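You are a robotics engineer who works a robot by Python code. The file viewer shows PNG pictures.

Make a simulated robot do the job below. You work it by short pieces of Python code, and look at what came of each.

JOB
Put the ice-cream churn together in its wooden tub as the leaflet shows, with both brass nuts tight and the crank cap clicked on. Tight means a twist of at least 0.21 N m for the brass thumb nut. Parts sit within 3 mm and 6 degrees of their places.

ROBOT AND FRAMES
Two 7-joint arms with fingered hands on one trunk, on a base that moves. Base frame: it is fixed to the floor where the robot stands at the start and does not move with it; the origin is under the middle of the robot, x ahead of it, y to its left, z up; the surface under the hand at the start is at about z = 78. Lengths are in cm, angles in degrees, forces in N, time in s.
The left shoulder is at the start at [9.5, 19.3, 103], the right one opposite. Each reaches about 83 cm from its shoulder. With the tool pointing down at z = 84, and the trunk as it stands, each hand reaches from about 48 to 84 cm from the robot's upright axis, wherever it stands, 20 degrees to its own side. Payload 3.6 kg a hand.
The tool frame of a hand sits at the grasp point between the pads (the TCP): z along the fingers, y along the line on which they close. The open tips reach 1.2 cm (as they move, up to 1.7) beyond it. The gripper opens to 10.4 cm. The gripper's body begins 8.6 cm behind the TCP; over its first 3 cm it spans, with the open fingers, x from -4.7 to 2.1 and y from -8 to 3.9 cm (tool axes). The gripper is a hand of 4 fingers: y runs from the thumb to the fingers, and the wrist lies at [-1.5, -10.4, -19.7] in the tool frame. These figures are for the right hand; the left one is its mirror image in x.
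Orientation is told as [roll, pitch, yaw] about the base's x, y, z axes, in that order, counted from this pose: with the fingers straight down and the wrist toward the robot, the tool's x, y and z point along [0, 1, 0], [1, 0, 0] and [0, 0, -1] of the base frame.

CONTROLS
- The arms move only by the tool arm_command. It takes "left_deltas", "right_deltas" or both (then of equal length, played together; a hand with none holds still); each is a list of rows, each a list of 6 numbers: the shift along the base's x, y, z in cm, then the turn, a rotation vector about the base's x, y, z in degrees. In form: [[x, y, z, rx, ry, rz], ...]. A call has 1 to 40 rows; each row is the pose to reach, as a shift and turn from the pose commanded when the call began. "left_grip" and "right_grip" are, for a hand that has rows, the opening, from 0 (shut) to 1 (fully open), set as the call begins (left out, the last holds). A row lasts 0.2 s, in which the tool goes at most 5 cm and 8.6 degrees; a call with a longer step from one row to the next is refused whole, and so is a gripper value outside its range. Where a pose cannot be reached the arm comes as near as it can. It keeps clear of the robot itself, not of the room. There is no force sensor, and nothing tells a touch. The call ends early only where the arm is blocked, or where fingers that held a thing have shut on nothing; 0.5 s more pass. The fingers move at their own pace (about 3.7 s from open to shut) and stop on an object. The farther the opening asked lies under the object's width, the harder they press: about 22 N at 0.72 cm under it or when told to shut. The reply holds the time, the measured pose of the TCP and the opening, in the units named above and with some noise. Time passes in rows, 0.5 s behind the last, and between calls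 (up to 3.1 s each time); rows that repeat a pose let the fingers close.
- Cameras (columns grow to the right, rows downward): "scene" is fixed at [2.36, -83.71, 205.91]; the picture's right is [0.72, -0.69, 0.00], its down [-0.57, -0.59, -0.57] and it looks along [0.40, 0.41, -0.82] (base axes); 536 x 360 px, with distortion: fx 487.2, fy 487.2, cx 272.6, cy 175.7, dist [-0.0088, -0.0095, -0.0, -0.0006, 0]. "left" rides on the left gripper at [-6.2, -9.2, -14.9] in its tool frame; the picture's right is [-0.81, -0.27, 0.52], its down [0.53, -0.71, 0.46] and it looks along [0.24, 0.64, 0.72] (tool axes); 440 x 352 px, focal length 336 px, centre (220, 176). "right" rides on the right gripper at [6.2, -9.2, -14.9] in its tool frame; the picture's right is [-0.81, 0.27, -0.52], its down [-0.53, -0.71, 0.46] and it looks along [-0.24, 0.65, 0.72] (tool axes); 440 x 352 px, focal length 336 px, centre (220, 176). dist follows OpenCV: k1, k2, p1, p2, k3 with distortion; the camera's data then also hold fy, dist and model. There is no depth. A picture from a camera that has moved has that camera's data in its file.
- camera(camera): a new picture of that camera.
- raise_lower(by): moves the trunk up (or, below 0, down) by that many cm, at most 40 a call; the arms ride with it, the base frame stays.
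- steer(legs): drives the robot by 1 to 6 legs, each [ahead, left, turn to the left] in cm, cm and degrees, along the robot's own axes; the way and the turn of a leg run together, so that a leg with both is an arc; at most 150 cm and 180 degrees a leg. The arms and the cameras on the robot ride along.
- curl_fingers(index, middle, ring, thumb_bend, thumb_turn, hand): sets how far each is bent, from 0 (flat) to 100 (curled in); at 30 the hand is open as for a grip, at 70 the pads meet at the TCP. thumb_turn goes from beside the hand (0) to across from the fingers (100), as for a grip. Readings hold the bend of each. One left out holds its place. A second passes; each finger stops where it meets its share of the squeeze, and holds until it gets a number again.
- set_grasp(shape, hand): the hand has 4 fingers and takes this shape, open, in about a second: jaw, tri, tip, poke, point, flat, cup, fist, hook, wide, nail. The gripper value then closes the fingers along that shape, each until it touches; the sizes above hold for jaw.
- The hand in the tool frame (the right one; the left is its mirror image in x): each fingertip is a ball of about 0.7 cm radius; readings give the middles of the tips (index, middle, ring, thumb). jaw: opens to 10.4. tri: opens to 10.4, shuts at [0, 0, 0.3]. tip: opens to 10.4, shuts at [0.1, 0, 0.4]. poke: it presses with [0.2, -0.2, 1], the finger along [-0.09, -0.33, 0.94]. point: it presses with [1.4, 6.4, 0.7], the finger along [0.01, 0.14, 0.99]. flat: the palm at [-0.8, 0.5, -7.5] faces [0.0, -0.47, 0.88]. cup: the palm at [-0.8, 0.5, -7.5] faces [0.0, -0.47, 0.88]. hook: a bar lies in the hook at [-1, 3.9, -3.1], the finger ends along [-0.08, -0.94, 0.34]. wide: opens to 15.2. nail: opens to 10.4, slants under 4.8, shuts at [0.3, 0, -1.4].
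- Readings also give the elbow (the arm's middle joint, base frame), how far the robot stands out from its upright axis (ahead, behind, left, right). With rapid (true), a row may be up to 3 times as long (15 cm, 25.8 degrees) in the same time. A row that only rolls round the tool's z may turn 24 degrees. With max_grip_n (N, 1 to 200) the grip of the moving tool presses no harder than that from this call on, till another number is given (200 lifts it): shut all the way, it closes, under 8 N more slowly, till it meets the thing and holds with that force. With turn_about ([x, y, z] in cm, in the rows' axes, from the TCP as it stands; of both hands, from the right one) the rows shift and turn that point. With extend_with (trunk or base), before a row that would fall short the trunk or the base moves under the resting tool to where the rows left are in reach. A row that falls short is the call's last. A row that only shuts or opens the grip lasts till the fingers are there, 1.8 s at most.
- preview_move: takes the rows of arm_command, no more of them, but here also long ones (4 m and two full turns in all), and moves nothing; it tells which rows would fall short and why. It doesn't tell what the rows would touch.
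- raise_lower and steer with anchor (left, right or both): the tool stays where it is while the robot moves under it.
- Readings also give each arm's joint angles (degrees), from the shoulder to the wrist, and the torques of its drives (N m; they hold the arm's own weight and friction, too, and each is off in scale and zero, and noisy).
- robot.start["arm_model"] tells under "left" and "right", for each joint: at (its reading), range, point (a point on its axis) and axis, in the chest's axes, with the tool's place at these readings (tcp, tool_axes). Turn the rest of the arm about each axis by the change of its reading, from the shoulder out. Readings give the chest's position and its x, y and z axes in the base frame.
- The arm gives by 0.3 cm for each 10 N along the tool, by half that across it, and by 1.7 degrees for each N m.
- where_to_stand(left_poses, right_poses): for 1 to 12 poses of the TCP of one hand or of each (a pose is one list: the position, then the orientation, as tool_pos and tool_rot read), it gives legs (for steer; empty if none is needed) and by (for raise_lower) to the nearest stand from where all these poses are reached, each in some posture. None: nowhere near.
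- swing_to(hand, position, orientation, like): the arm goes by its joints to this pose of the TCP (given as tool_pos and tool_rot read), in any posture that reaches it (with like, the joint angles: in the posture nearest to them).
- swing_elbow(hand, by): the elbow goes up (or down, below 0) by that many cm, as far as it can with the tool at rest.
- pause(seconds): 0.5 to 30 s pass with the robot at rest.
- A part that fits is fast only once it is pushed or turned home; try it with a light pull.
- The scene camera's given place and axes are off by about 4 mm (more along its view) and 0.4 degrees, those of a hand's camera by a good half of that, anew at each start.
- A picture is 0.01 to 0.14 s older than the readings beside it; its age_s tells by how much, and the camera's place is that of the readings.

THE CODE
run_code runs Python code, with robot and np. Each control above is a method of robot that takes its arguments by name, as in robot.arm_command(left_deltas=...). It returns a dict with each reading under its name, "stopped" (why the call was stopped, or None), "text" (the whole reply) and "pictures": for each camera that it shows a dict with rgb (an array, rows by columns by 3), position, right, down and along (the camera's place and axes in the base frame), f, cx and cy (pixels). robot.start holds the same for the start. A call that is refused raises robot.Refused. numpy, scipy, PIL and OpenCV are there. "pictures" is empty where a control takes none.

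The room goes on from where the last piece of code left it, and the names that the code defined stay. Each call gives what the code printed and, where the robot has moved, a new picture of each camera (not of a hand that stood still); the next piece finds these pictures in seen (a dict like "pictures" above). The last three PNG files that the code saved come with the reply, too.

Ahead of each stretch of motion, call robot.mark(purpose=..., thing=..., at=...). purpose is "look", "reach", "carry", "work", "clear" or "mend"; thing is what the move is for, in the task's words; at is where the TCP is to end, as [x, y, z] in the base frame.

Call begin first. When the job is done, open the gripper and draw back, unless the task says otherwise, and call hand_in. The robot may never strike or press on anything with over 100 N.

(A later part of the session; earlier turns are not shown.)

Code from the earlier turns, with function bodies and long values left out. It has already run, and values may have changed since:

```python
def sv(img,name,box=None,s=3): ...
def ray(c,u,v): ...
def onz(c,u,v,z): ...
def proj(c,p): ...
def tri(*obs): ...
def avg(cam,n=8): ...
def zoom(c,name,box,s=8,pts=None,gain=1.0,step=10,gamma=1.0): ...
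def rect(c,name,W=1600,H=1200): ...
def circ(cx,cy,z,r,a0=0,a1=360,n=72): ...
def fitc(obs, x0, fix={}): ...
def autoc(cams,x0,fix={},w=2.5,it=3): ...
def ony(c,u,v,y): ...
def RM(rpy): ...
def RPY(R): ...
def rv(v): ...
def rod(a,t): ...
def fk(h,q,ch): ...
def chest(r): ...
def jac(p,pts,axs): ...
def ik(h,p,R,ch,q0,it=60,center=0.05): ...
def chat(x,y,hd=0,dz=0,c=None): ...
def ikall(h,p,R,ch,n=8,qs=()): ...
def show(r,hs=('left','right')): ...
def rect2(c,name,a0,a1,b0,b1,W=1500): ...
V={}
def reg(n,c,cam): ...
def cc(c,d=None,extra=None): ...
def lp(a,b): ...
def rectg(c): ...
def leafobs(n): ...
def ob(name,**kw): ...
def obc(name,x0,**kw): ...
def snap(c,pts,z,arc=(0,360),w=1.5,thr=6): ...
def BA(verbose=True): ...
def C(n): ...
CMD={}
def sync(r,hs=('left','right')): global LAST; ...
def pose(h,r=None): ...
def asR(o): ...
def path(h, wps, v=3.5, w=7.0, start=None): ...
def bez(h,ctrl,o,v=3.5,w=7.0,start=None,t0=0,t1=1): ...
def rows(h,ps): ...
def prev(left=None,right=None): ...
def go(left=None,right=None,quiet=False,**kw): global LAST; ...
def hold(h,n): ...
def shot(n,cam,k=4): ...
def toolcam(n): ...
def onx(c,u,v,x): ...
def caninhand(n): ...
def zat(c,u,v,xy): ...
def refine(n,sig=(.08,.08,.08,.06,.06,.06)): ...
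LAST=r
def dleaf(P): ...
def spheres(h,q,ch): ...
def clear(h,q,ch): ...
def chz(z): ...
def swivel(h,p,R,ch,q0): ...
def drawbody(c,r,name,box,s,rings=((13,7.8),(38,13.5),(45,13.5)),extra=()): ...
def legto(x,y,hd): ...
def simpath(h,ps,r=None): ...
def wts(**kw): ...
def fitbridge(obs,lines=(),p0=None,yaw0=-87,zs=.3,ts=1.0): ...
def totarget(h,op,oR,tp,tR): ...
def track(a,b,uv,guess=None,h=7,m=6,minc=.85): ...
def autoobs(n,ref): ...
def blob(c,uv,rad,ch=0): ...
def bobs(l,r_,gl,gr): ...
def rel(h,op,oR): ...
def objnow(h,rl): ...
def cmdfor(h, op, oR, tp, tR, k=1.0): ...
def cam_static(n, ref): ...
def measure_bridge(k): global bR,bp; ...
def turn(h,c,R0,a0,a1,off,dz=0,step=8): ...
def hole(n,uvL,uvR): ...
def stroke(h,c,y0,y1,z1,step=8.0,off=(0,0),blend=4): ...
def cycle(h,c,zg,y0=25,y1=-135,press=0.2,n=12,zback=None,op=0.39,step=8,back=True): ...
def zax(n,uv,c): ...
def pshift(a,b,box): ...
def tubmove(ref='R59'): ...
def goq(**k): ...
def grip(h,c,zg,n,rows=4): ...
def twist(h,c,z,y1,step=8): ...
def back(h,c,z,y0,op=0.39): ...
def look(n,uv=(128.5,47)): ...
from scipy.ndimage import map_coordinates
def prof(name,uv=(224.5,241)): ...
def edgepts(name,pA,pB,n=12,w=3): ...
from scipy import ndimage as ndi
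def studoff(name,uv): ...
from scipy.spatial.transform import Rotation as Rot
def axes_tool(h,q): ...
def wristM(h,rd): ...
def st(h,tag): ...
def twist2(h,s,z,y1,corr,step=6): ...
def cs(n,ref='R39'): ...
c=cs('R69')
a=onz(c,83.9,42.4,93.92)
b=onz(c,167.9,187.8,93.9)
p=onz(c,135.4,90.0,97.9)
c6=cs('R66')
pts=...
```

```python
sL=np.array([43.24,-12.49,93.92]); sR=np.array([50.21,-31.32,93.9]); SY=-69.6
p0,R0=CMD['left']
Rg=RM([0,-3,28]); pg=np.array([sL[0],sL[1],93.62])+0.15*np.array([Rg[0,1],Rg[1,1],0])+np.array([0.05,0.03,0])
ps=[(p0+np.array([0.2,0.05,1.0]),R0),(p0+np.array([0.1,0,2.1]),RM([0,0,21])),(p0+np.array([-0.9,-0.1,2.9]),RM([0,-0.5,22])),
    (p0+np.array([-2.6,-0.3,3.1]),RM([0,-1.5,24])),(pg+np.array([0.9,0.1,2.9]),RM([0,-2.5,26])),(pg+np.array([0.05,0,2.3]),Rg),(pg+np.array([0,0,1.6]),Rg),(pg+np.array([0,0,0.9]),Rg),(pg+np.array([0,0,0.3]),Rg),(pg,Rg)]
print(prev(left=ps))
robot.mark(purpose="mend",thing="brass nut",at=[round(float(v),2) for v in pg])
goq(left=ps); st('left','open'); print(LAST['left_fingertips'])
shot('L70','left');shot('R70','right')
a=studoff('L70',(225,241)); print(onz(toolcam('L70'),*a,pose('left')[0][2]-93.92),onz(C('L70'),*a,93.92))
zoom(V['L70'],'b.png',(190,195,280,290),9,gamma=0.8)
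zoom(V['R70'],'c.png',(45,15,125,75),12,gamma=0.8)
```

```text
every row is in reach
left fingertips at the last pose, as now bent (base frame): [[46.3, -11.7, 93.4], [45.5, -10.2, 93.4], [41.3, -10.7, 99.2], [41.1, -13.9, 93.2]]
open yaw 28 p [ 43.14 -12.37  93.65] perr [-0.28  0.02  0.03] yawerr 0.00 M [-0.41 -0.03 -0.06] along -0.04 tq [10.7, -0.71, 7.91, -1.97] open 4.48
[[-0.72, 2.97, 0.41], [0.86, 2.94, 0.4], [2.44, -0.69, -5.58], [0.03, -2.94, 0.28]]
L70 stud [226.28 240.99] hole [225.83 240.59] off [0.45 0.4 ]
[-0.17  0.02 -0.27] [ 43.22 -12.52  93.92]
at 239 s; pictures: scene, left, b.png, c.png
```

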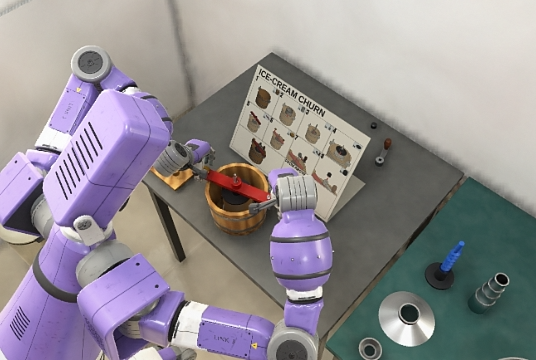

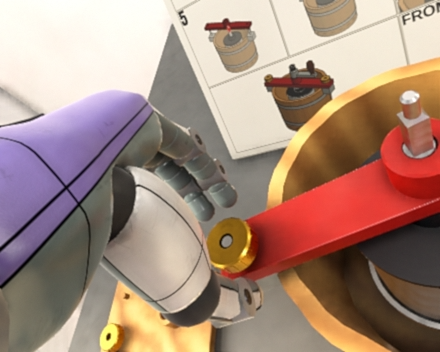

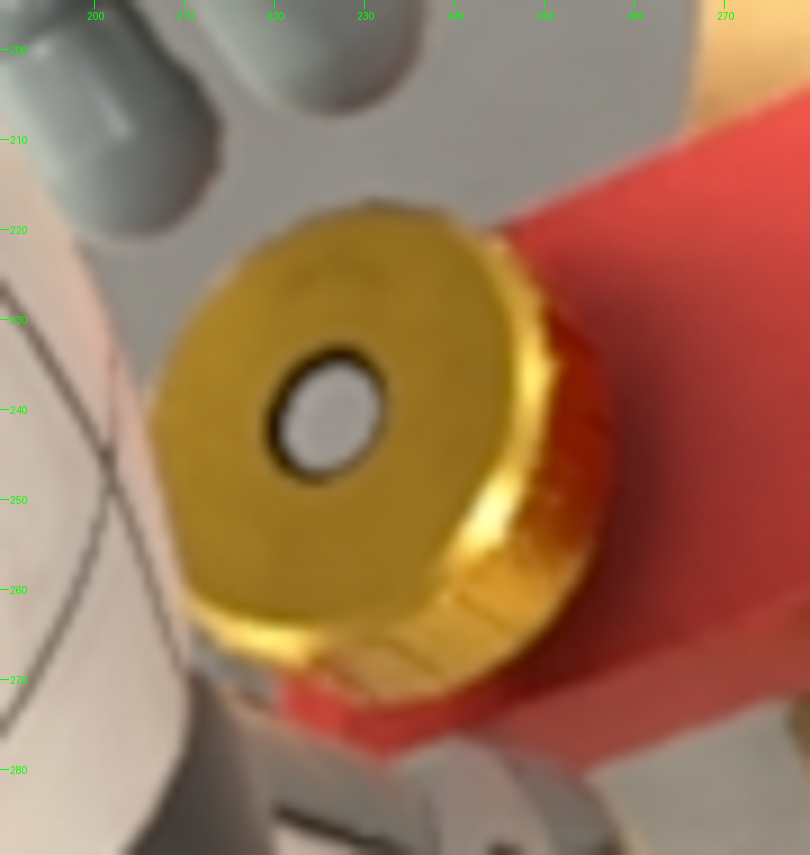

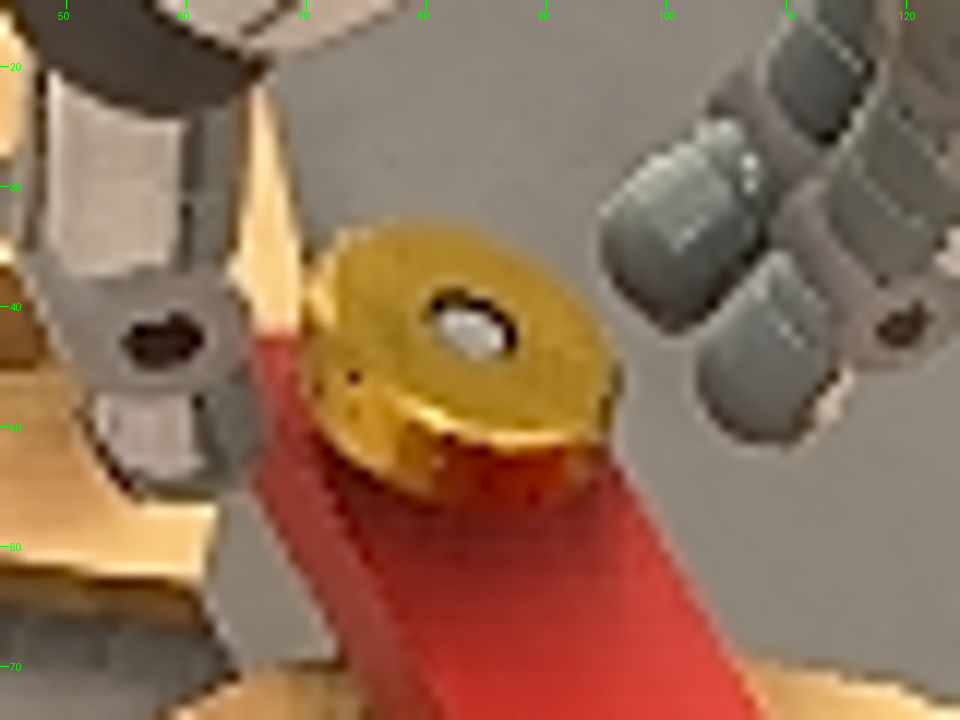

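```python
def tighten(h,pg,y0,pitch,steps=(12,9,6,5,4),goal=0.36,tag='T'):
    Rg=RM([0,pitch,y0]); cen=pg-0.15*np.array([Rg[0,1],Rg[1,1],0])
    goq(**{h:[(pg,Rg)]*5,h+'_grip':0.0},max_grip_n=200); st(h,'grip'); print('   ',LAST[h+'_fingertips'])
    shot(tag+'g',h)
    y=y0; k=0
    for s in steps:
        n=int(np.ceil(s/4.5)); ps=[]
        for i in range(1,n+1):
            R=RM([0,pitch,y-s*i/n]); ps.append((cen+0.15*np.array([R[0,1],R[1,1],0]),R))
        y-=s; goq(**{h:ps}); e,mr=st(h,'twist'); ft=np.array(LAST[h+'_fingertips']); print('   ',ft.tolist())
        shot(tag+'%d'%k,h,2); shot(tag+'r%d'%k,'right',2); k+=1
        if mr>goal or abs(ft[3,0])>0.85 or ft[3,2]<0.08 or ft[3,1]>-1.5 or ft[1,1]<0.9: break
    return k
robot.mark(purpose="work",thing="brass nut",at=[43.37,-12.42,93.65])
pg=CMD['left'][0]+np.array([0.15,-0.08,0])
k=tighten('left',pg,28,-3,tag='T1')
p0,R0=CMD['left']
robot.mark(purpose="clear",thing="brass nut",at=[43.4,-12.4,96.2])
ft=np.array(LAST['left_fingertips'])
pre=[(p0,R0)]*2 if ft[3,1]<-1.5 else []
goq(left=pre+[(p0+np.array([0,0,z]),R0) for z in (0.9,1.8,2.5)],left_grip=0.42); st('left','open')
shot('L71','left');shot('R71','right')
c=cs('R71')
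print(pshift(V['R70'],V['R71'],(135,165,195,225)),pshift(V['R70'],V['R71'],(215,15,300,90)))
zoom(V['L71'],'a.png',(200,200,300,300),8,gamma=0.8)
zoom(V['T1%d'%(k-1)],'b.png',(190,195,280,290),9,gamma=0.8)
zoom(V['T1r%d'%(k-1)],'c.png',(45,15,125,75),12,gamma=0.8)
```

```text
grip yaw 28 p [ 43.38 -12.31  93.65] perr [-0.19  0.16  0.03] yawerr 0.00 M [-0.05  0.02 -0.08] along -0.06 tq [9.68, -1.0, 7.18, -0.84] open 2.25
    [[-0.87, 1.39, 0.47], [0.86, 1.63, 0.58], [2.44, -0.69, -5.58], [0.01, -2.57, 0.23]]
twist yaw 16 p [ 43.38 -12.36  93.6 ] perr [-0.2   0.14 -0.02] yawerr 0.30 M [-0.03  0.    0.16] along 0.15 tq [9.52, -1.16, 6.94, -0.75] open 1.75
    [[-0.79, 1.29, 0.42], [0.99, 1.4, 0.37], [2.58, -0.75, -6.32], [-0.23, -2.2, 0.24]]
twist yaw 7 p [ 43.53 -12.41  93.68] perr [-0.06  0.11  0.06] yawerr 0.60 M [ 0.16 -0.59  0.59] along 0.24 tq [9.32, -2.06, 7.97, -0.01] open 1.73
    [[-0.78, 1.44, 0.44], [0.96, 1.36, 0.47], [2.53, -0.46, -6.64], [-0.44, -2.17, 0.27]]
twist yaw 1 p [ 43.5  -12.2   93.64] perr [-0.09  0.34  0.02] yawerr 1.10 M [-0.06 -1.72  0.89] along -0.01 tq [9.55, -3.34, 11.08, 0.5] open 1.65
    [[-0.83, 1.52, 0.47], [0.87, 1.35, 0.46], [2.49, -0.44, -6.57], [-0.1, -2.22, 0.3]]
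twist yaw -4 p [ 43.84 -12.45  93.71] perr [0.25 0.1  0.09] yawerr 0.30 M [ 0.99 -0.47  0.39] along 0.06 tq [8.15, -3.13, 7.59, 2.79] open 0.23
    [[-0.51, 0.23, 0.33], [0.83, 0.8, 0.35], [2.49, -0.44, -6.57], [0.71, 0.06, -0.3]]
open yaw -4 p [ 43.42 -12.73  96.1 ] perr [-0.17 -0.18 -0.02] yawerr 0.20 M [-0.33  0.04 -0.03] along 0.02 tq [9.51, -1.29, 8.62, -2.56] open 4.49
R71 shift [-0.09  0.41] [ 0.16 -0.67]
(array([ 2.03, -3.73]), 0.8068259048461914) (array([0.05, 0.55]), 0.9854836406707763)
at 245 s; pictures: scene, left, a.png, b.png, c.png
```

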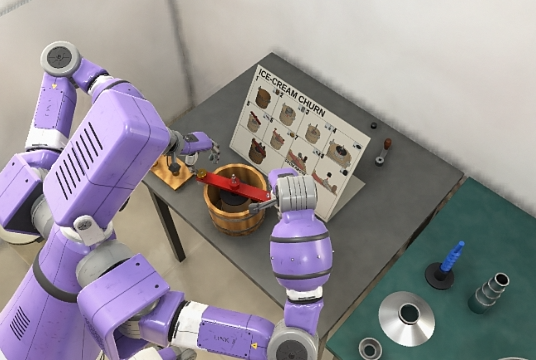

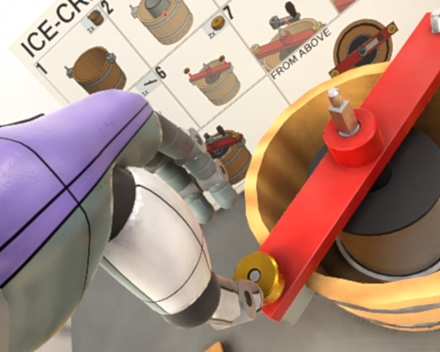

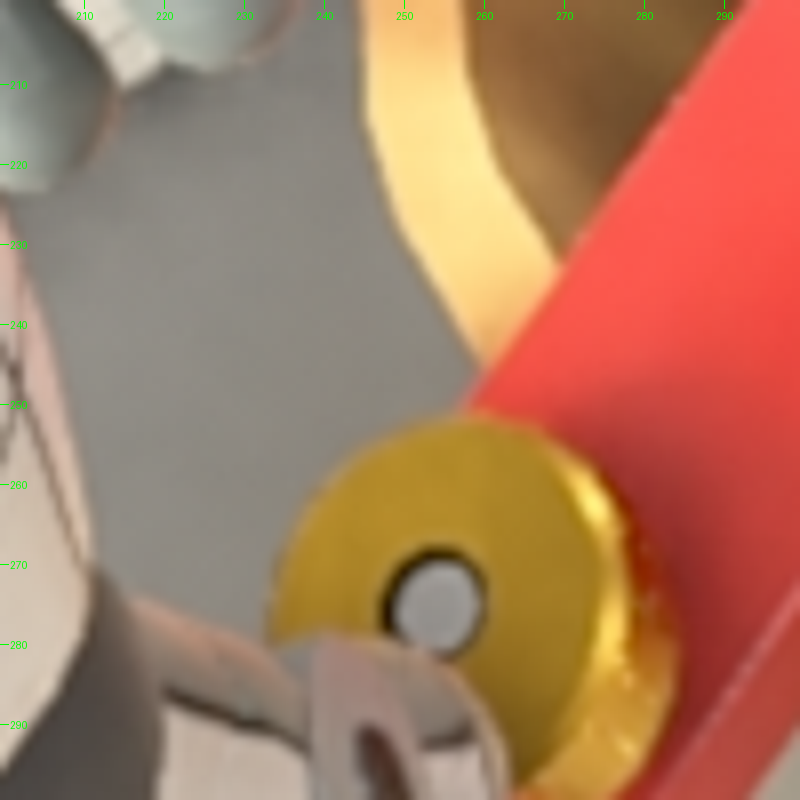

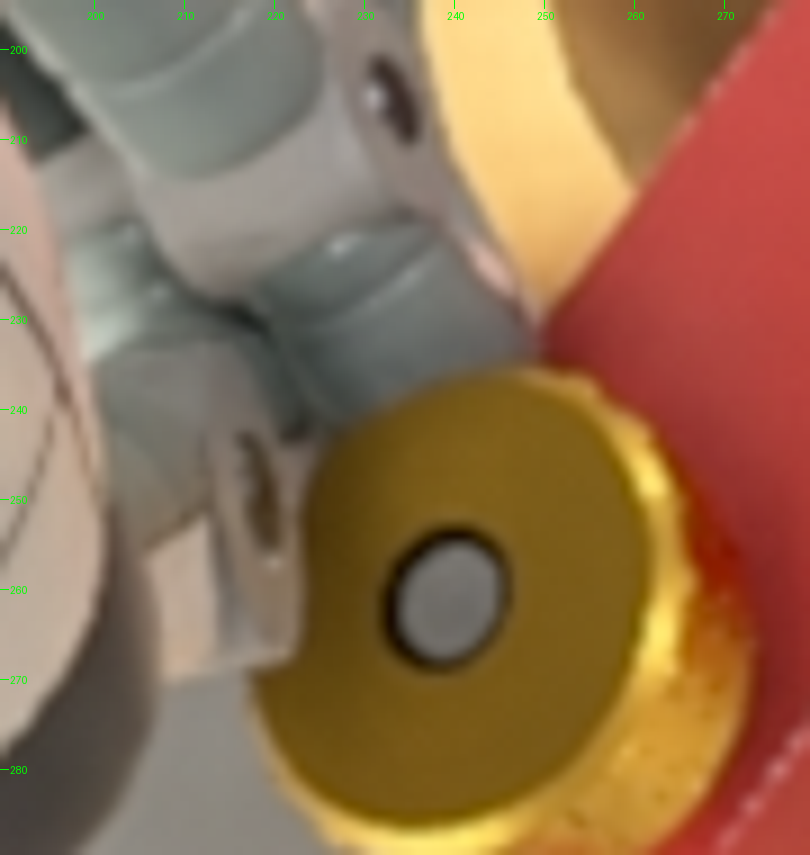

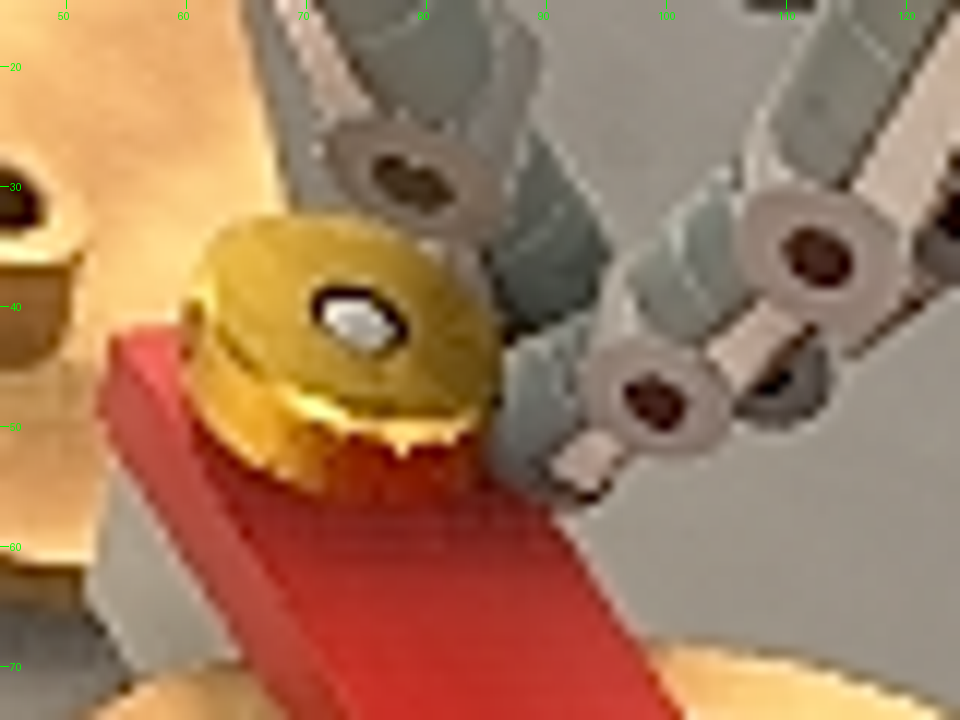

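```python
zoom(V['R71'],'a.png',(50,20,200,225),5)
def unwrap(name,uv,sy,z0=93.0,z1=93.9):
    c=C(name); a=studoff(name,uv); H=onz(c,*a,93.92)
    cam=np.array(c['position']); az=np.degrees(np.arctan2(cam[1]-H[1],cam[0]-H[0]))
    th=np.arange(-200,40,0.5); zs=np.linspace(z1,z0,24)
    im=np.asarray(V[name]['rgb'],float); out=np.zeros((len(zs),len(th),3))
    for i,z in enumerate(zs):
        P=np.array([proj(c,np.array([H[0]+1.41*np.cos(np.radians(t+sy)),H[1]+1.41*np.sin(np.radians(t+sy)),z])) for t in th])
        for ch in range(3): out[i,:,ch]=map_coordinates(im[...,ch],[P[:,1],P[:,0]],order=3)
    vis=np.abs((th+sy-az+180)%360-180)<75
    out[:,~vis]=0
    return out
rows=[]
for n,uv,sy in (('L65a',(224.5,240),-87),('L66a',(226.5,241),-87),('L66',(224,246),-86.5),('L67a',(227,243),-86.5),('L68',(231,243),-86.5),('L70',(226,241),-69.6),('T13',(239,261),-66),('L71',(254,275),-66)):
    rows.append(unwrap(n,uv,sy)); rows.append(np.zeros((3,rows[0].shape[1],3))+255)
im=np.clip(np.vstack(rows),0,255); im=(255*(im/255)**0.8).astype(np.uint8)
from PIL import Image
Image.fromarray(im).resize((im.shape[1]*3,im.shape[0]*4),Image.BICUBIC).save('b.png')
```

```text
L65a stud [225.28 240.16] hole [224.53 239.61] off [0.75 0.55]
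L66a stud [226.94 241.06] hole [226.46 240.87] off [0.48 0.19]
L66 stud [224.58 246.41] hole [223.98 246.36] off [0.6  0.05]
L67a stud [226.91 243.4 ] hole [226.6  243.22] off [0.31 0.18]
L68 stud [231.61 243.41] hole [231.3  243.27] off [0.3  0.15]
L70 stud [226.28 240.98] hole [225.83 240.59] off [0.45 0.39]
T13 stud [239.58 261.25] hole [238.86 261.09] off [0.72 0.16]
L71 stud [251.12 280.25] hole [251.7  279.04] off [-0.58  1.2 ]
at 245 s; pictures: a.png, b.png
```

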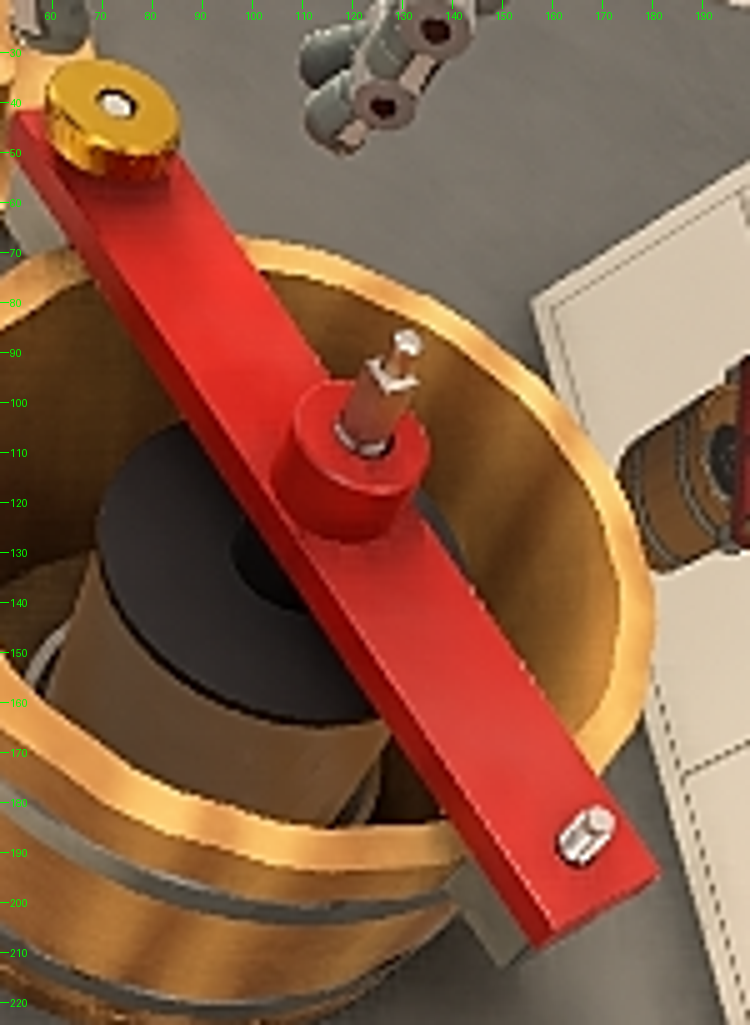

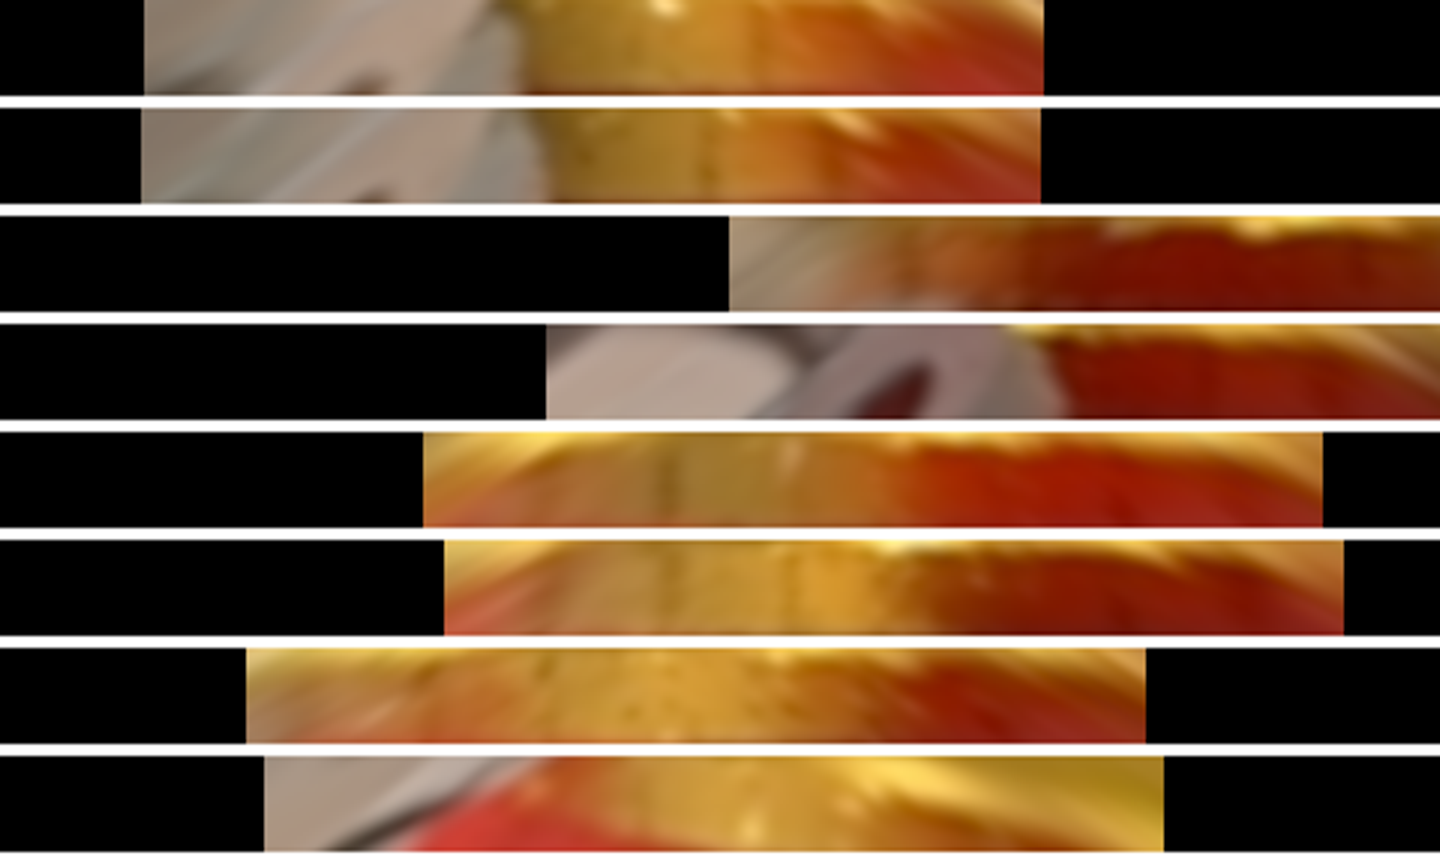

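```python
rows=[]
for n,uv,sy in (('L66',(224,246),-86.5),('L67g',(223.5,245),-86.5),('L67a',(227,243),-86.5),('L68',(231,243),-86.5),('L70',(226,241),-69.6),('T1g',(226,243),-69.6),('T10',(226,243),-69.6),('T11',(227,243),-69.6),('T12',(229,243),-69.6),('T13',(239,261),-66)):
    u_=unwrap(n,uv,sy); g=u_.mean(2); hp=g/np.maximum(ndi.gaussian_filter1d(g,12,axis=1),5)
    rows.append(np.clip(128+(hp-1)*900,0,255)[...,None]*np.ones(3)); rows.append(np.zeros((3,rows[0].shape[1],3))+255)
im=np.clip(np.vstack(rows),0,255).astype(np.uint8)
Image.fromarray(im).resize((im.shape[1]*3,im.shape[0]*3),Image.BICUBIC).save('a.png')
zoom(V['R71'],'b.png',(145,165,195,215),14)
zoom(V['R71'],'c.png',(50,20,100,70),14)
```

```text
L66 stud [224.58 246.41] hole [223.98 246.36] off [0.6  0.05]
L67g stud [223.82 245.53] hole [223.29 245.5 ] off [0.53 0.02]
L67a stud [226.91 243.4 ] hole [226.6  243.22] off [0.31 0.18]
L68 stud [231.61 243.41] hole [231.3  243.27] off [0.3  0.15]
L70 stud [226.28 240.98] hole [225.83 240.59] off [0.45 0.39]
T1g stud [224.72 245.64] hole [224.25 245.31] off [0.47 0.33]
T10 stud [224.54 244.62] hole [224.1  244.29] off [0.43 0.33]
T11 stud [227.14 243.09] hole [226.74 242.72] off [0.39 0.37]
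T12 stud [230.19 240.78] hole [229.89 240.33] off [0.3  0.45]
T13 stud [239.58 261.25] hole [238.86 261.09] off [0.72 0.16]
at 245 s; pictures: a.png, b.png, c.png
```

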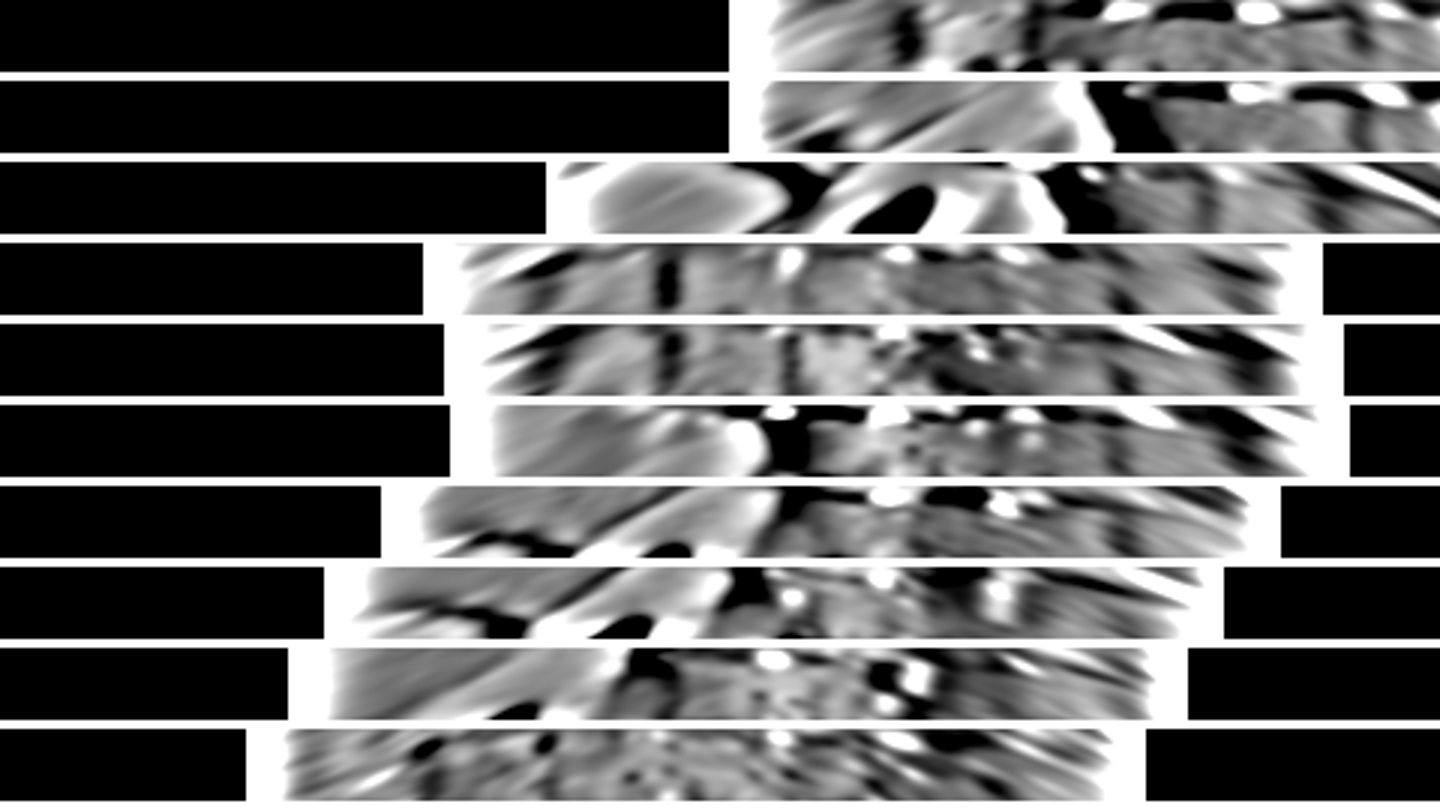

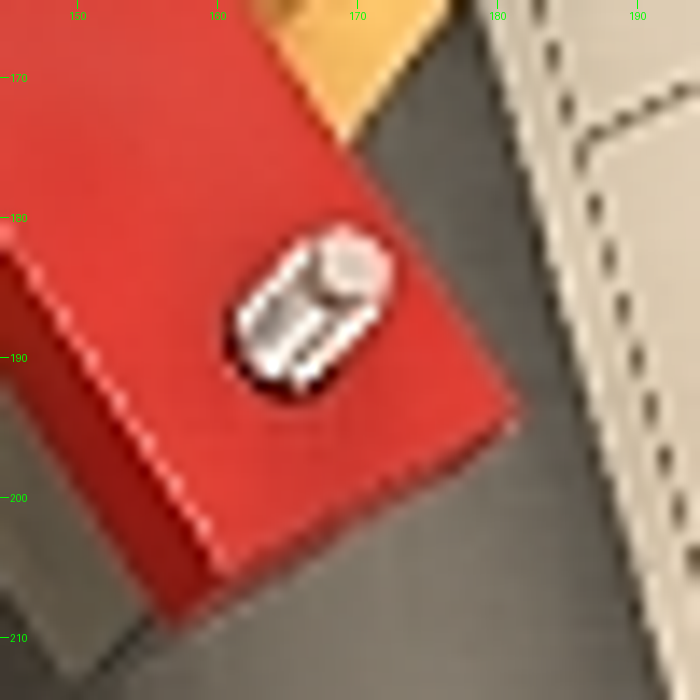

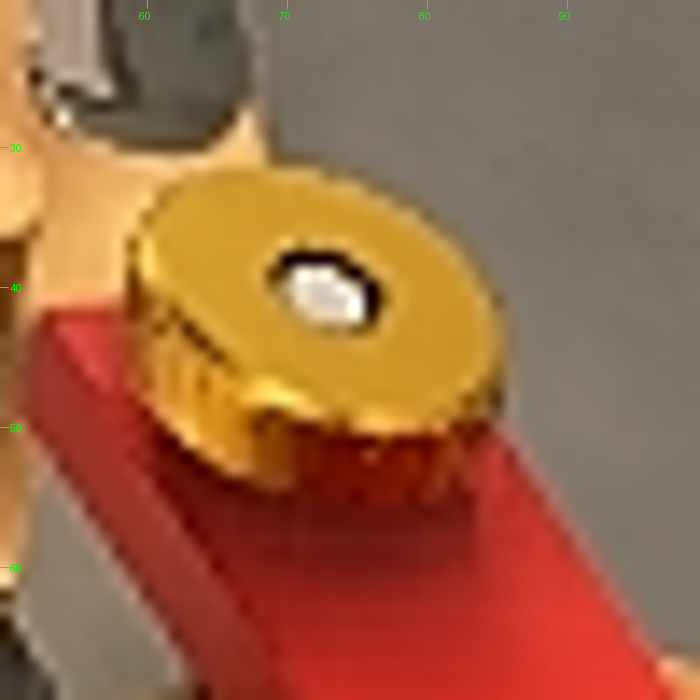

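```python
c=cs('R71')
sL=onz(c,72.7,40.5,93.92); sR=onz(c,169.8,183.3,93.9); pin=onz(c,130.8,88.2,97.9)
SY=np.degrees(np.arctan2(*(sR-sL)[1::-1])); print(sL,sR,pin,np.linalg.norm(sL-sR),(sL+sR)/2,SY)
print('left cam: sL',onz(C('L71'),254.3,275.2,93.92),'sR px',proj(C('L71'),sR))
show(LAST)
nA=np.array([38.32,10.26,80.28])
p0,R0=CMD['left']
for yw in (-40,-20,0,20,40):
    ps=bez('left',[p0+np.array([0,3,3]),nA+np.array([0,-2,14]),nA+np.array([0,0,3.2])],[0,0,yw])
    ps2=ps+[(nA+np.array([0,0,z]),ps[-1][1]) for z in (1.5,0)]
    print(yw,len(ps),prev(left=ps2).split('\n')[0])
for y0,y1 in ((60,-100),(40,-130),(20,-160),(20,-175)):
    ps=bez('left',[p0+np.array([0,0,6]),sR+np.array([0,0,8]),sR+np.array([0,0,0.3])],[0,0,y0],v=5,w=8.5)
    ps+=[(sR+np.array([0,0,0.3]),RM([0,0,a])) for a in np.linspace(y0,y1,20)[1:]]
    print(y0,y1,len(ps),prev(left=ps,right=[(np.array([45,-55,108.]),CMD['right'][1])]*len(ps)).split('\n')[0])
```

```text
R71 shift [-0.09  0.41] [ 0.16 -0.67]
[ 41.94 -12.64  93.92] [ 50.53 -30.78  93.9 ] [ 46.13 -21.91  97.9 ] 20.07473847414586 [ 46.23 -21.71  93.91] -64.67225082487786
left cam: sL [ 41.99 -12.71  93.92] sR px [436.36  10.49]
t 244.8 stopped None base [-1.69, -21.42, 0.1] chest [4.26, -21.75, 113.29] [0.8547, -0.0021, -0.5191]
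  left [43.42, -12.73, 96.1] [-0.1, -3.0, -3.8] open 4.49 q [150.3, 44.0, -113.9, 137.4, 60.3, -73.0, 96.1] 
     tq [9.51, -1.29, 8.62, -2.56, -0.31, -0.08, 0.0] elbow [27.78, 17.38, 123.03] 
     tips [[-0.82, 2.87, 0.37], [0.92, 2.78, 0.42], [2.52, -0.69, -5.5], [-0.04, -3.08, 0.24]] [53.0, 54.0, 95.0, 52.0, 100.0]
  right [43.95, -41.83, 109.02] [-0.1, 0.0, 54.6] open 5.27 q [110.5, 61.0, -43.2, 112.1, 101.7, -89.5, -2.2] 
     tq [11.66, 0.58, 6.41, -0.27, 0.13, 0.62, 0.11] elbow [22.85, -67.55, 111.2] 
     tips [[0.8, 3.3, 0.46], [-0.88, 3.34, 0.42], [-2.47, -0.71, -5.61], [-0.01, -3.34, 0.33]] [50.0, 50.0, 95.0, 50.0, 100.0]
Traceback (most recent call last):
  File "code113", line 12, in <module>
    print(yw,len(ps),prev(left=ps2).split('\n')[0])
                     ~~~~^^^^^^^^^^
  File "code16", line 29, in prev
    kw={h+'_deltas':rows(h,ps) for h,ps in(('left',left),('right',right)) if ps}
                    ~~~~^^^^^^
TypeError: 'list' object is not callable
at 245 s; pictures: none, as the robot has not moved
```

```python
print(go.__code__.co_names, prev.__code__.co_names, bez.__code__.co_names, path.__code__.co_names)
def rows(h,ps):
    p0,R0=CMD[h]
    return [[float(v) for v in np.r_[np.asarray(p,float)-p0,np.degrees(Rot.from_matrix(R@R0.T).as_rotvec())]] for p,R in ps]
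import types
fn={k:v for k,v in globals().items() if isinstance(v,types.FunctionType)}
used=set()
def names(co):
    s=set(co.co_names)
    for k in co.co_consts:
        if isinstance(k,types.CodeType): s|=names(k)
    return s
for k,v in fn.items():
    bad=[n for n in names(v.__code__) if n in globals() and not callable(globals()[n]) and not isinstance(globals()[n],types.ModuleType)]
    if bad: print(k,v.__code__.co_filename,bad)
p0,R0=CMD['left']
for yw in (-40,-20,0,20,40):
    ps=bez('left',[p0+np.array([0,3,3]),nA+np.array([0,-2,14]),nA+np.array([0,0,3.2])],[0,0,yw])
    ps2=ps+[(nA+np.array([0,0,z]),ps[-1][1]) for z in (1.5,0)]
    print(yw,len(ps),prev(left=ps2).split('\n')[0])
for y0,y1 in ((60,-100),(40,-130),(20,-160),(20,-175)):
    ps=bez('left',[p0+np.array([0,0,6]),sR+np.array([0,0,8]),sR+np.array([0,0,0.3])],[0,0,y0],v=5,w=8.5)
    ps+=[(sR+np.array([0,0,0.3]),RM([0,0,a])) for a in np.linspace(y0,y1,20)[1:]]
    print(y0,y1,len(ps),prev(left=ps,right=[(np.array([45,-55,108.]),CMD['right'][1])]*len(ps)).split('\n')[0])
```

```text
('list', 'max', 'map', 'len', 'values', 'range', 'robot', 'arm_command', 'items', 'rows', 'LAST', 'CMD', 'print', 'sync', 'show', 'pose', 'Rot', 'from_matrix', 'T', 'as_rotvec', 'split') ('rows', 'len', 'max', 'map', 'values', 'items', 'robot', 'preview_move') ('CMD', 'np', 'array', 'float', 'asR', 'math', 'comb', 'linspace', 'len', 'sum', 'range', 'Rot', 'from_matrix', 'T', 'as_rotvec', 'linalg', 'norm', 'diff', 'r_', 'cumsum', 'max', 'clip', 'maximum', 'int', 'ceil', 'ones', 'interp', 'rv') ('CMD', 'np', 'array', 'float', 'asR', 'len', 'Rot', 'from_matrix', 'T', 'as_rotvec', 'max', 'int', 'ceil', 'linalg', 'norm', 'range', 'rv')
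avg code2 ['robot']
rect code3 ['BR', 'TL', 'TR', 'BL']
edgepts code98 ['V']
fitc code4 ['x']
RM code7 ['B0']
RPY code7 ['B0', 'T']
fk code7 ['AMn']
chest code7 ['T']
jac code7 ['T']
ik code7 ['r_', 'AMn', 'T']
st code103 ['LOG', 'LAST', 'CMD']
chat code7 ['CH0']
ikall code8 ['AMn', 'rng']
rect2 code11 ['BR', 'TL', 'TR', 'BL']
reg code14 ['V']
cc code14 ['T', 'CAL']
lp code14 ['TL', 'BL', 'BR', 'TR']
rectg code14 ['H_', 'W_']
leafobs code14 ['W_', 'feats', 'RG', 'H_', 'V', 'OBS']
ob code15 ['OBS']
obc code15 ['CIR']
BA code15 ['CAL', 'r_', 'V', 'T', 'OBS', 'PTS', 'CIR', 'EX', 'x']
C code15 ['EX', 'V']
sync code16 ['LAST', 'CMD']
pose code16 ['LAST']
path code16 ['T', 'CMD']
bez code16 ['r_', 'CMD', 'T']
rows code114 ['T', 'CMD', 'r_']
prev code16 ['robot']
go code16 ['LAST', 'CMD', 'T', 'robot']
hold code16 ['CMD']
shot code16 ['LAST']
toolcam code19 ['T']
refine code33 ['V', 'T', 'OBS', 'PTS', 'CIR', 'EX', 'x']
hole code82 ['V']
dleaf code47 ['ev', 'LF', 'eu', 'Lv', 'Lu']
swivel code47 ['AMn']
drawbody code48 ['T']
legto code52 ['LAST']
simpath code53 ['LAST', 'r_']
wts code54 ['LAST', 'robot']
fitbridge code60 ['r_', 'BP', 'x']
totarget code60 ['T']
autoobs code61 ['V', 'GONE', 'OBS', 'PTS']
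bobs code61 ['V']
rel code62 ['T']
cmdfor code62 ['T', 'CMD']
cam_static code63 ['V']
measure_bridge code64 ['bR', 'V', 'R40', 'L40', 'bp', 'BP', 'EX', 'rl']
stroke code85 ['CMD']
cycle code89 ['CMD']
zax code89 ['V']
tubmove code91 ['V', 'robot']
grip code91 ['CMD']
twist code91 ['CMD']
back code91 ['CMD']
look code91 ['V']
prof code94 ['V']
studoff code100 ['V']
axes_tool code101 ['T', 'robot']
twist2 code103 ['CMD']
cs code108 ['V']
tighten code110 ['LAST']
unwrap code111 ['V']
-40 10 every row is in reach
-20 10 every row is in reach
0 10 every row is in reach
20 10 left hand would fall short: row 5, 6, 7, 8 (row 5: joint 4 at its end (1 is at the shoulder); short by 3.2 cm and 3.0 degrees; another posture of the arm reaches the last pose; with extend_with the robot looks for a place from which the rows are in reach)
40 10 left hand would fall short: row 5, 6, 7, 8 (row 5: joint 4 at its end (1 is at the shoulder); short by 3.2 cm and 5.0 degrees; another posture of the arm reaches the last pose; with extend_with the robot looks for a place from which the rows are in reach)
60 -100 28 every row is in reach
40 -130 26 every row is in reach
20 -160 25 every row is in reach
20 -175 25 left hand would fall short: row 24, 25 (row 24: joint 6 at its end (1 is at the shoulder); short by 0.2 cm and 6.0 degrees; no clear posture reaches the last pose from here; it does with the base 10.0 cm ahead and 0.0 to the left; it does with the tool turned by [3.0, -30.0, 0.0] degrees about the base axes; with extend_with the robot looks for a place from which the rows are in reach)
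at 245 s; pictures: scene
```

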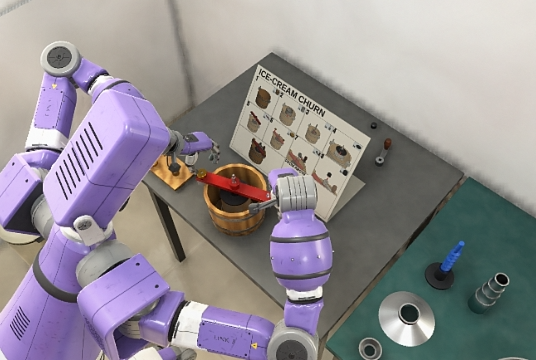

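```python
p0,R0=CMD['left']
ps=bez('left',[p0+np.array([0,4,3]),nA+np.array([1,-2,14]),nA+np.array([0.1,-0.05,2.6])],[0,0,-20],v=3.2)
print(np.array([p for p,_ in ps]).round(1)); print(prev(left=ps).split('\n')[0])
robot.mark(purpose="reach",thing="second brass nut",at=[38.4,10.2,80.2])
r=go(left=ps)
shot('L72','left')
zoom(V['L72'],'a.png',(190,200,300,310),8,gamma=0.8,pts=[proj(C('L72'),nA)])
```

```text
[[ 43.5 -11.2  96.7]
 [ 43.   -8.3  97. ]
 [ 42.5  -5.4  96.6]
 [ 41.9  -2.6  95.8]
 [ 41.2   0.1  94.7]
 [ 40.6   2.6  93.2]
 [ 40.    5.   91.5]
 [ 39.4   7.1  89.4]
 [ 38.9   8.7  87. ]
 [ 38.6   9.9  84.3]
 [ 38.4  10.2  82.9]]
every row is in reach
t 247.4 stopped None base [-1.69, -21.42, 0.1] chest [4.26, -21.76, 113.26] [0.8545, -0.0021, -0.5194]
  left [38.4, 10.14, 83.11] [-0.2, 0.2, -19.9] open 4.48 q [134.8, 97.9, -123.0, 130.3, 62.2, -41.3, 22.3] 
     tq [4.06, -2.53, 8.89, 1.96, -0.05, 0.38, 0.09] elbow [4.54, 28.55, 110.31] 
     tips [[-0.82, 2.87, 0.37], [0.92, 2.78, 0.42], [2.52, -0.69, -5.5], [-0.04, -3.05, 0.25]] [53.0, 54.0, 95.0, 52.0, 100.0]
  err left [-0.02 -0.07  0.23] [-0.12  0.26  0.1 ] open 4.48
at 247 s; pictures: scene, left, a.png
```

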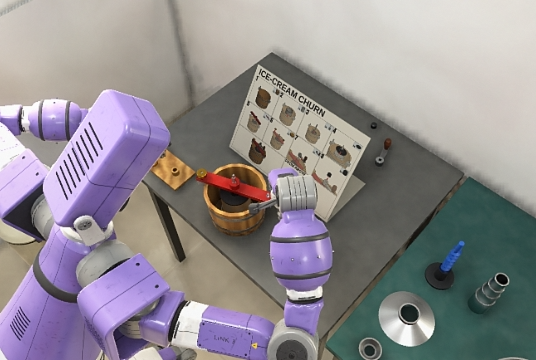

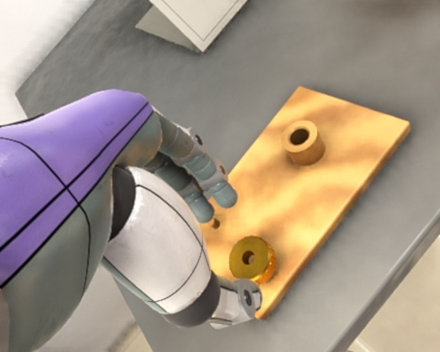

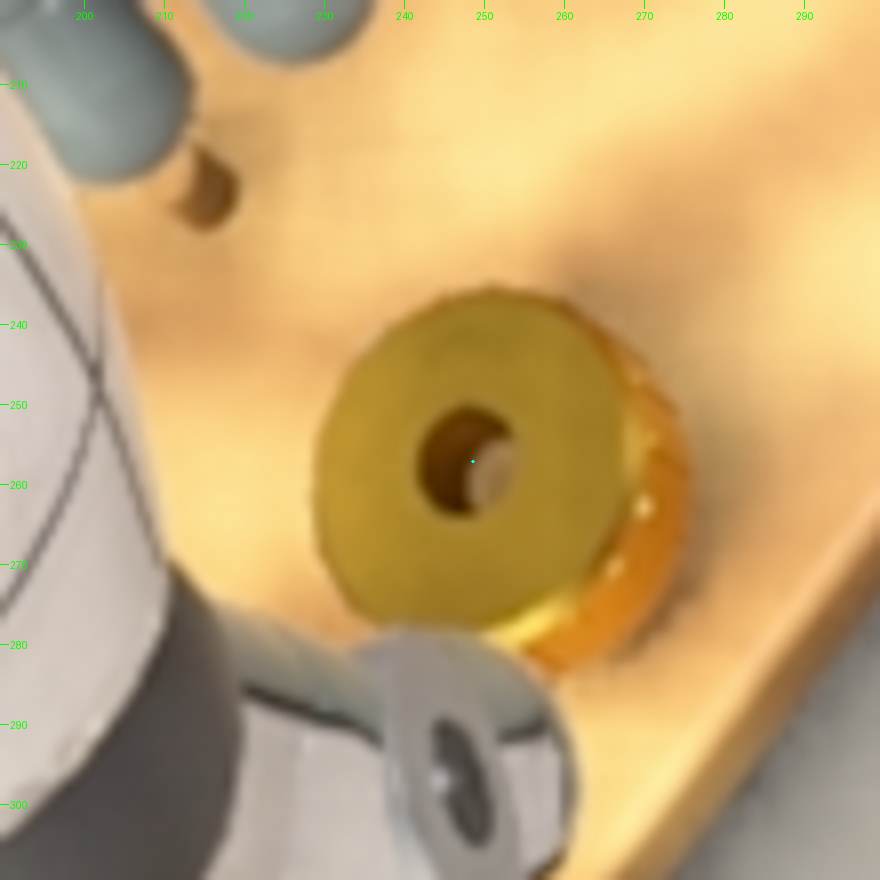

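```python
nA2=onz(C('L72'),247.8,257.2,80.28); print(nA2)
p0,R0=CMD['left']
pg=np.array([nA2[0],nA2[1],80.0])+0.14*R0[:,1]+np.array([0.03,0.05,0])
robot.mark(purpose="reach",thing="second brass nut",at=[round(float(v),2) for v in pg])
r=go(left=path('left',[(pg+np.array([0,0,0.6]),None,1.2),(pg,None,0.6)]),quiet=True)
print(pose('left')[0])
r=go(left=hold('left',5),left_grip=0.0,max_grip_n=12,quiet=True); print(LAST['left_fingertips'])
robot.mark(purpose="carry",thing="second brass nut",at=[50.6,-30.7,94.4])
r=go(left=path('left',[(pg+np.array([0,0,2.4]),None,0.8)]))
shot('L73','left')
b=blob(V['L73'],(225,241),10); print(b,onz(toolcam('L73'),*b,-0.1))
zoom(V['L73'],'a.png',(180,190,300,310),7,gamma=0.8)
```

```text
[38.36 10.3  80.28]
  err left [-0.08 -0.12  0.21] [-0.15  0.16  0.1 ] open 4.44
[38.44 10.18 80.21]
  err left [-0.1  -0.1   0.26] [-0.12  0.26  0.2 ] open 1.85
[[-0.94, 1.63, 0.4], [0.85, 1.46, 0.36], [2.51, -0.57, -6.42], [0.04, -1.93, 0.34]]
t 252.2 stopped None base [-1.69, -21.42, 0.1] chest [4.27, -21.76, 113.25] [0.8545, -0.0021, -0.5195]
  left [38.39, 10.33, 82.56] [-0.2, 0.2, -19.8] open 1.83 q [132.4, 97.5, -122.0, 129.9, 61.1, -40.0, 23.0] 
     tq [4.24, -2.41, 9.01, 1.49, 0.03, 0.45, 0.06] elbow [4.89, 28.95, 110.28] 
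     tips [[-0.94, 1.63, 0.4], [0.87, 1.61, 0.4], [2.5, -0.5, -6.54], [0.1, -1.88, 0.28]] [63.0, 64.0, 100.0, 62.0, 100.0]
  err left [-0.13  0.03  0.16] [-0.12  0.26  0.2 ] open 1.83
[224.48 240.15] [-0.18  0.01 -0.1 ]
at 252 s; pictures: scene, left, a.png
```

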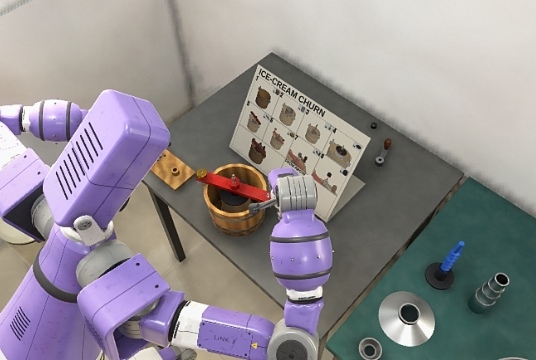

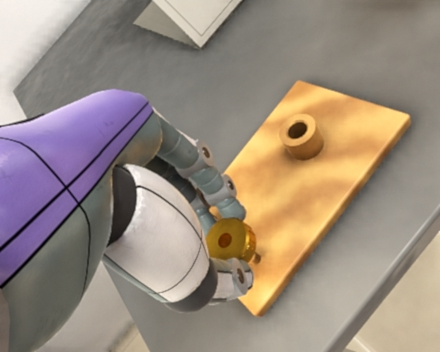

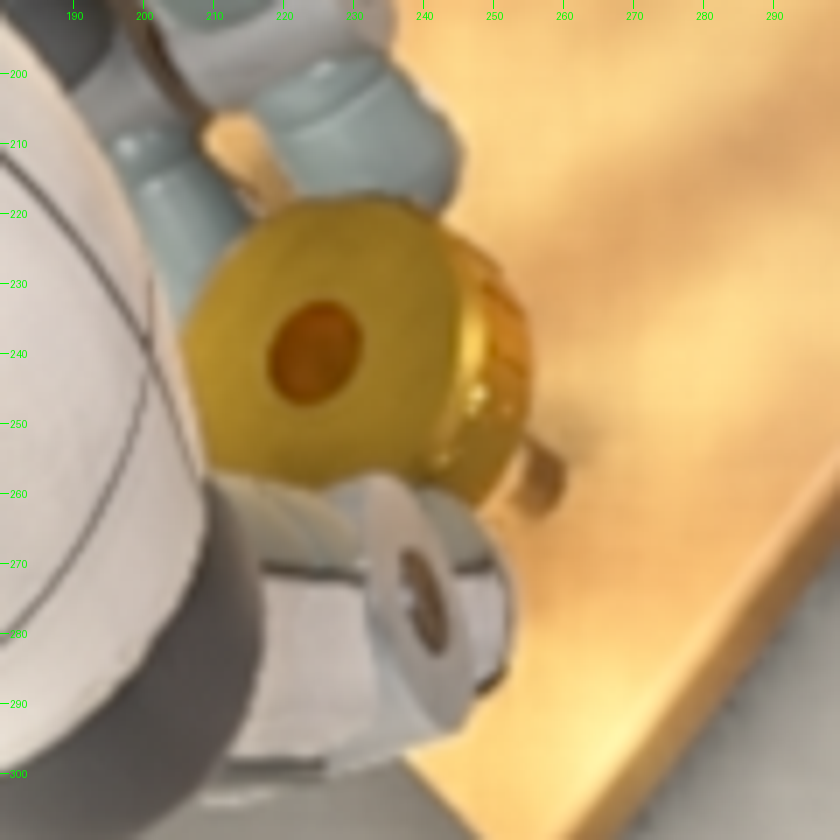

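```python
p0,R0=CMD['left']
Rt_=RM([0,0,22]); pt=np.array([sR[0],sR[1],96.2])+0.12*Rt_[:,1]+np.array([0.08,0.0,0])
ps=bez('left',[p0+np.array([2,0,20]),np.array([47,-8,106.]),np.array([51,-29,106.]),pt+np.array([0,0,5]),pt],Rt_,v=3.5,t0=0.3,t1=0.92)
pr=bez('right',[np.array([45,-57,107.])],CMD['right'][1],v=1.6)
pr=pr+[pr[-1]]*(len(ps)-len(pr))
print(np.array([np.r_[p,RPY(R)[2]] for p,R in ps]).round(1),len(pr)); print(prev(left=ps,right=pr).split('\n')[0])
```

```text
[[ 38.7  10.2  84.1 -20. ]
 [ 39.2   9.8  87.4 -20. ]
 [ 39.8   8.7  90.6 -20. ]
 [ 40.6   7.1  93.5 -20. ]
 [ 41.5   5.   96.  -20. ]
 [ 42.4   2.5  98.1 -18.4]
 [ 43.4  -0.3  99.8 -14.4]
 [ 44.3  -3.3 101.2 -10.4]
 [ 45.3  -6.4 102.2  -6.5]
 [ 46.2  -9.6 103.   -2.5]
 [ 47.  -12.9 103.4   1.5]
 [ 47.9 -16.2 103.7   5.5]
 [ 48.6 -19.5 103.6   9.5]
 [ 49.4 -22.8 103.3  13.5]
 [ 50.  -26.  102.4  17.5]
 [ 50.5 -28.9 100.8  21.4]
 [ 50.7 -30.6  97.9  22. ]
 [ 50.7 -30.7  96.2  22. ]] 18
every row is in reach
at 252 s; pictures: scene
```

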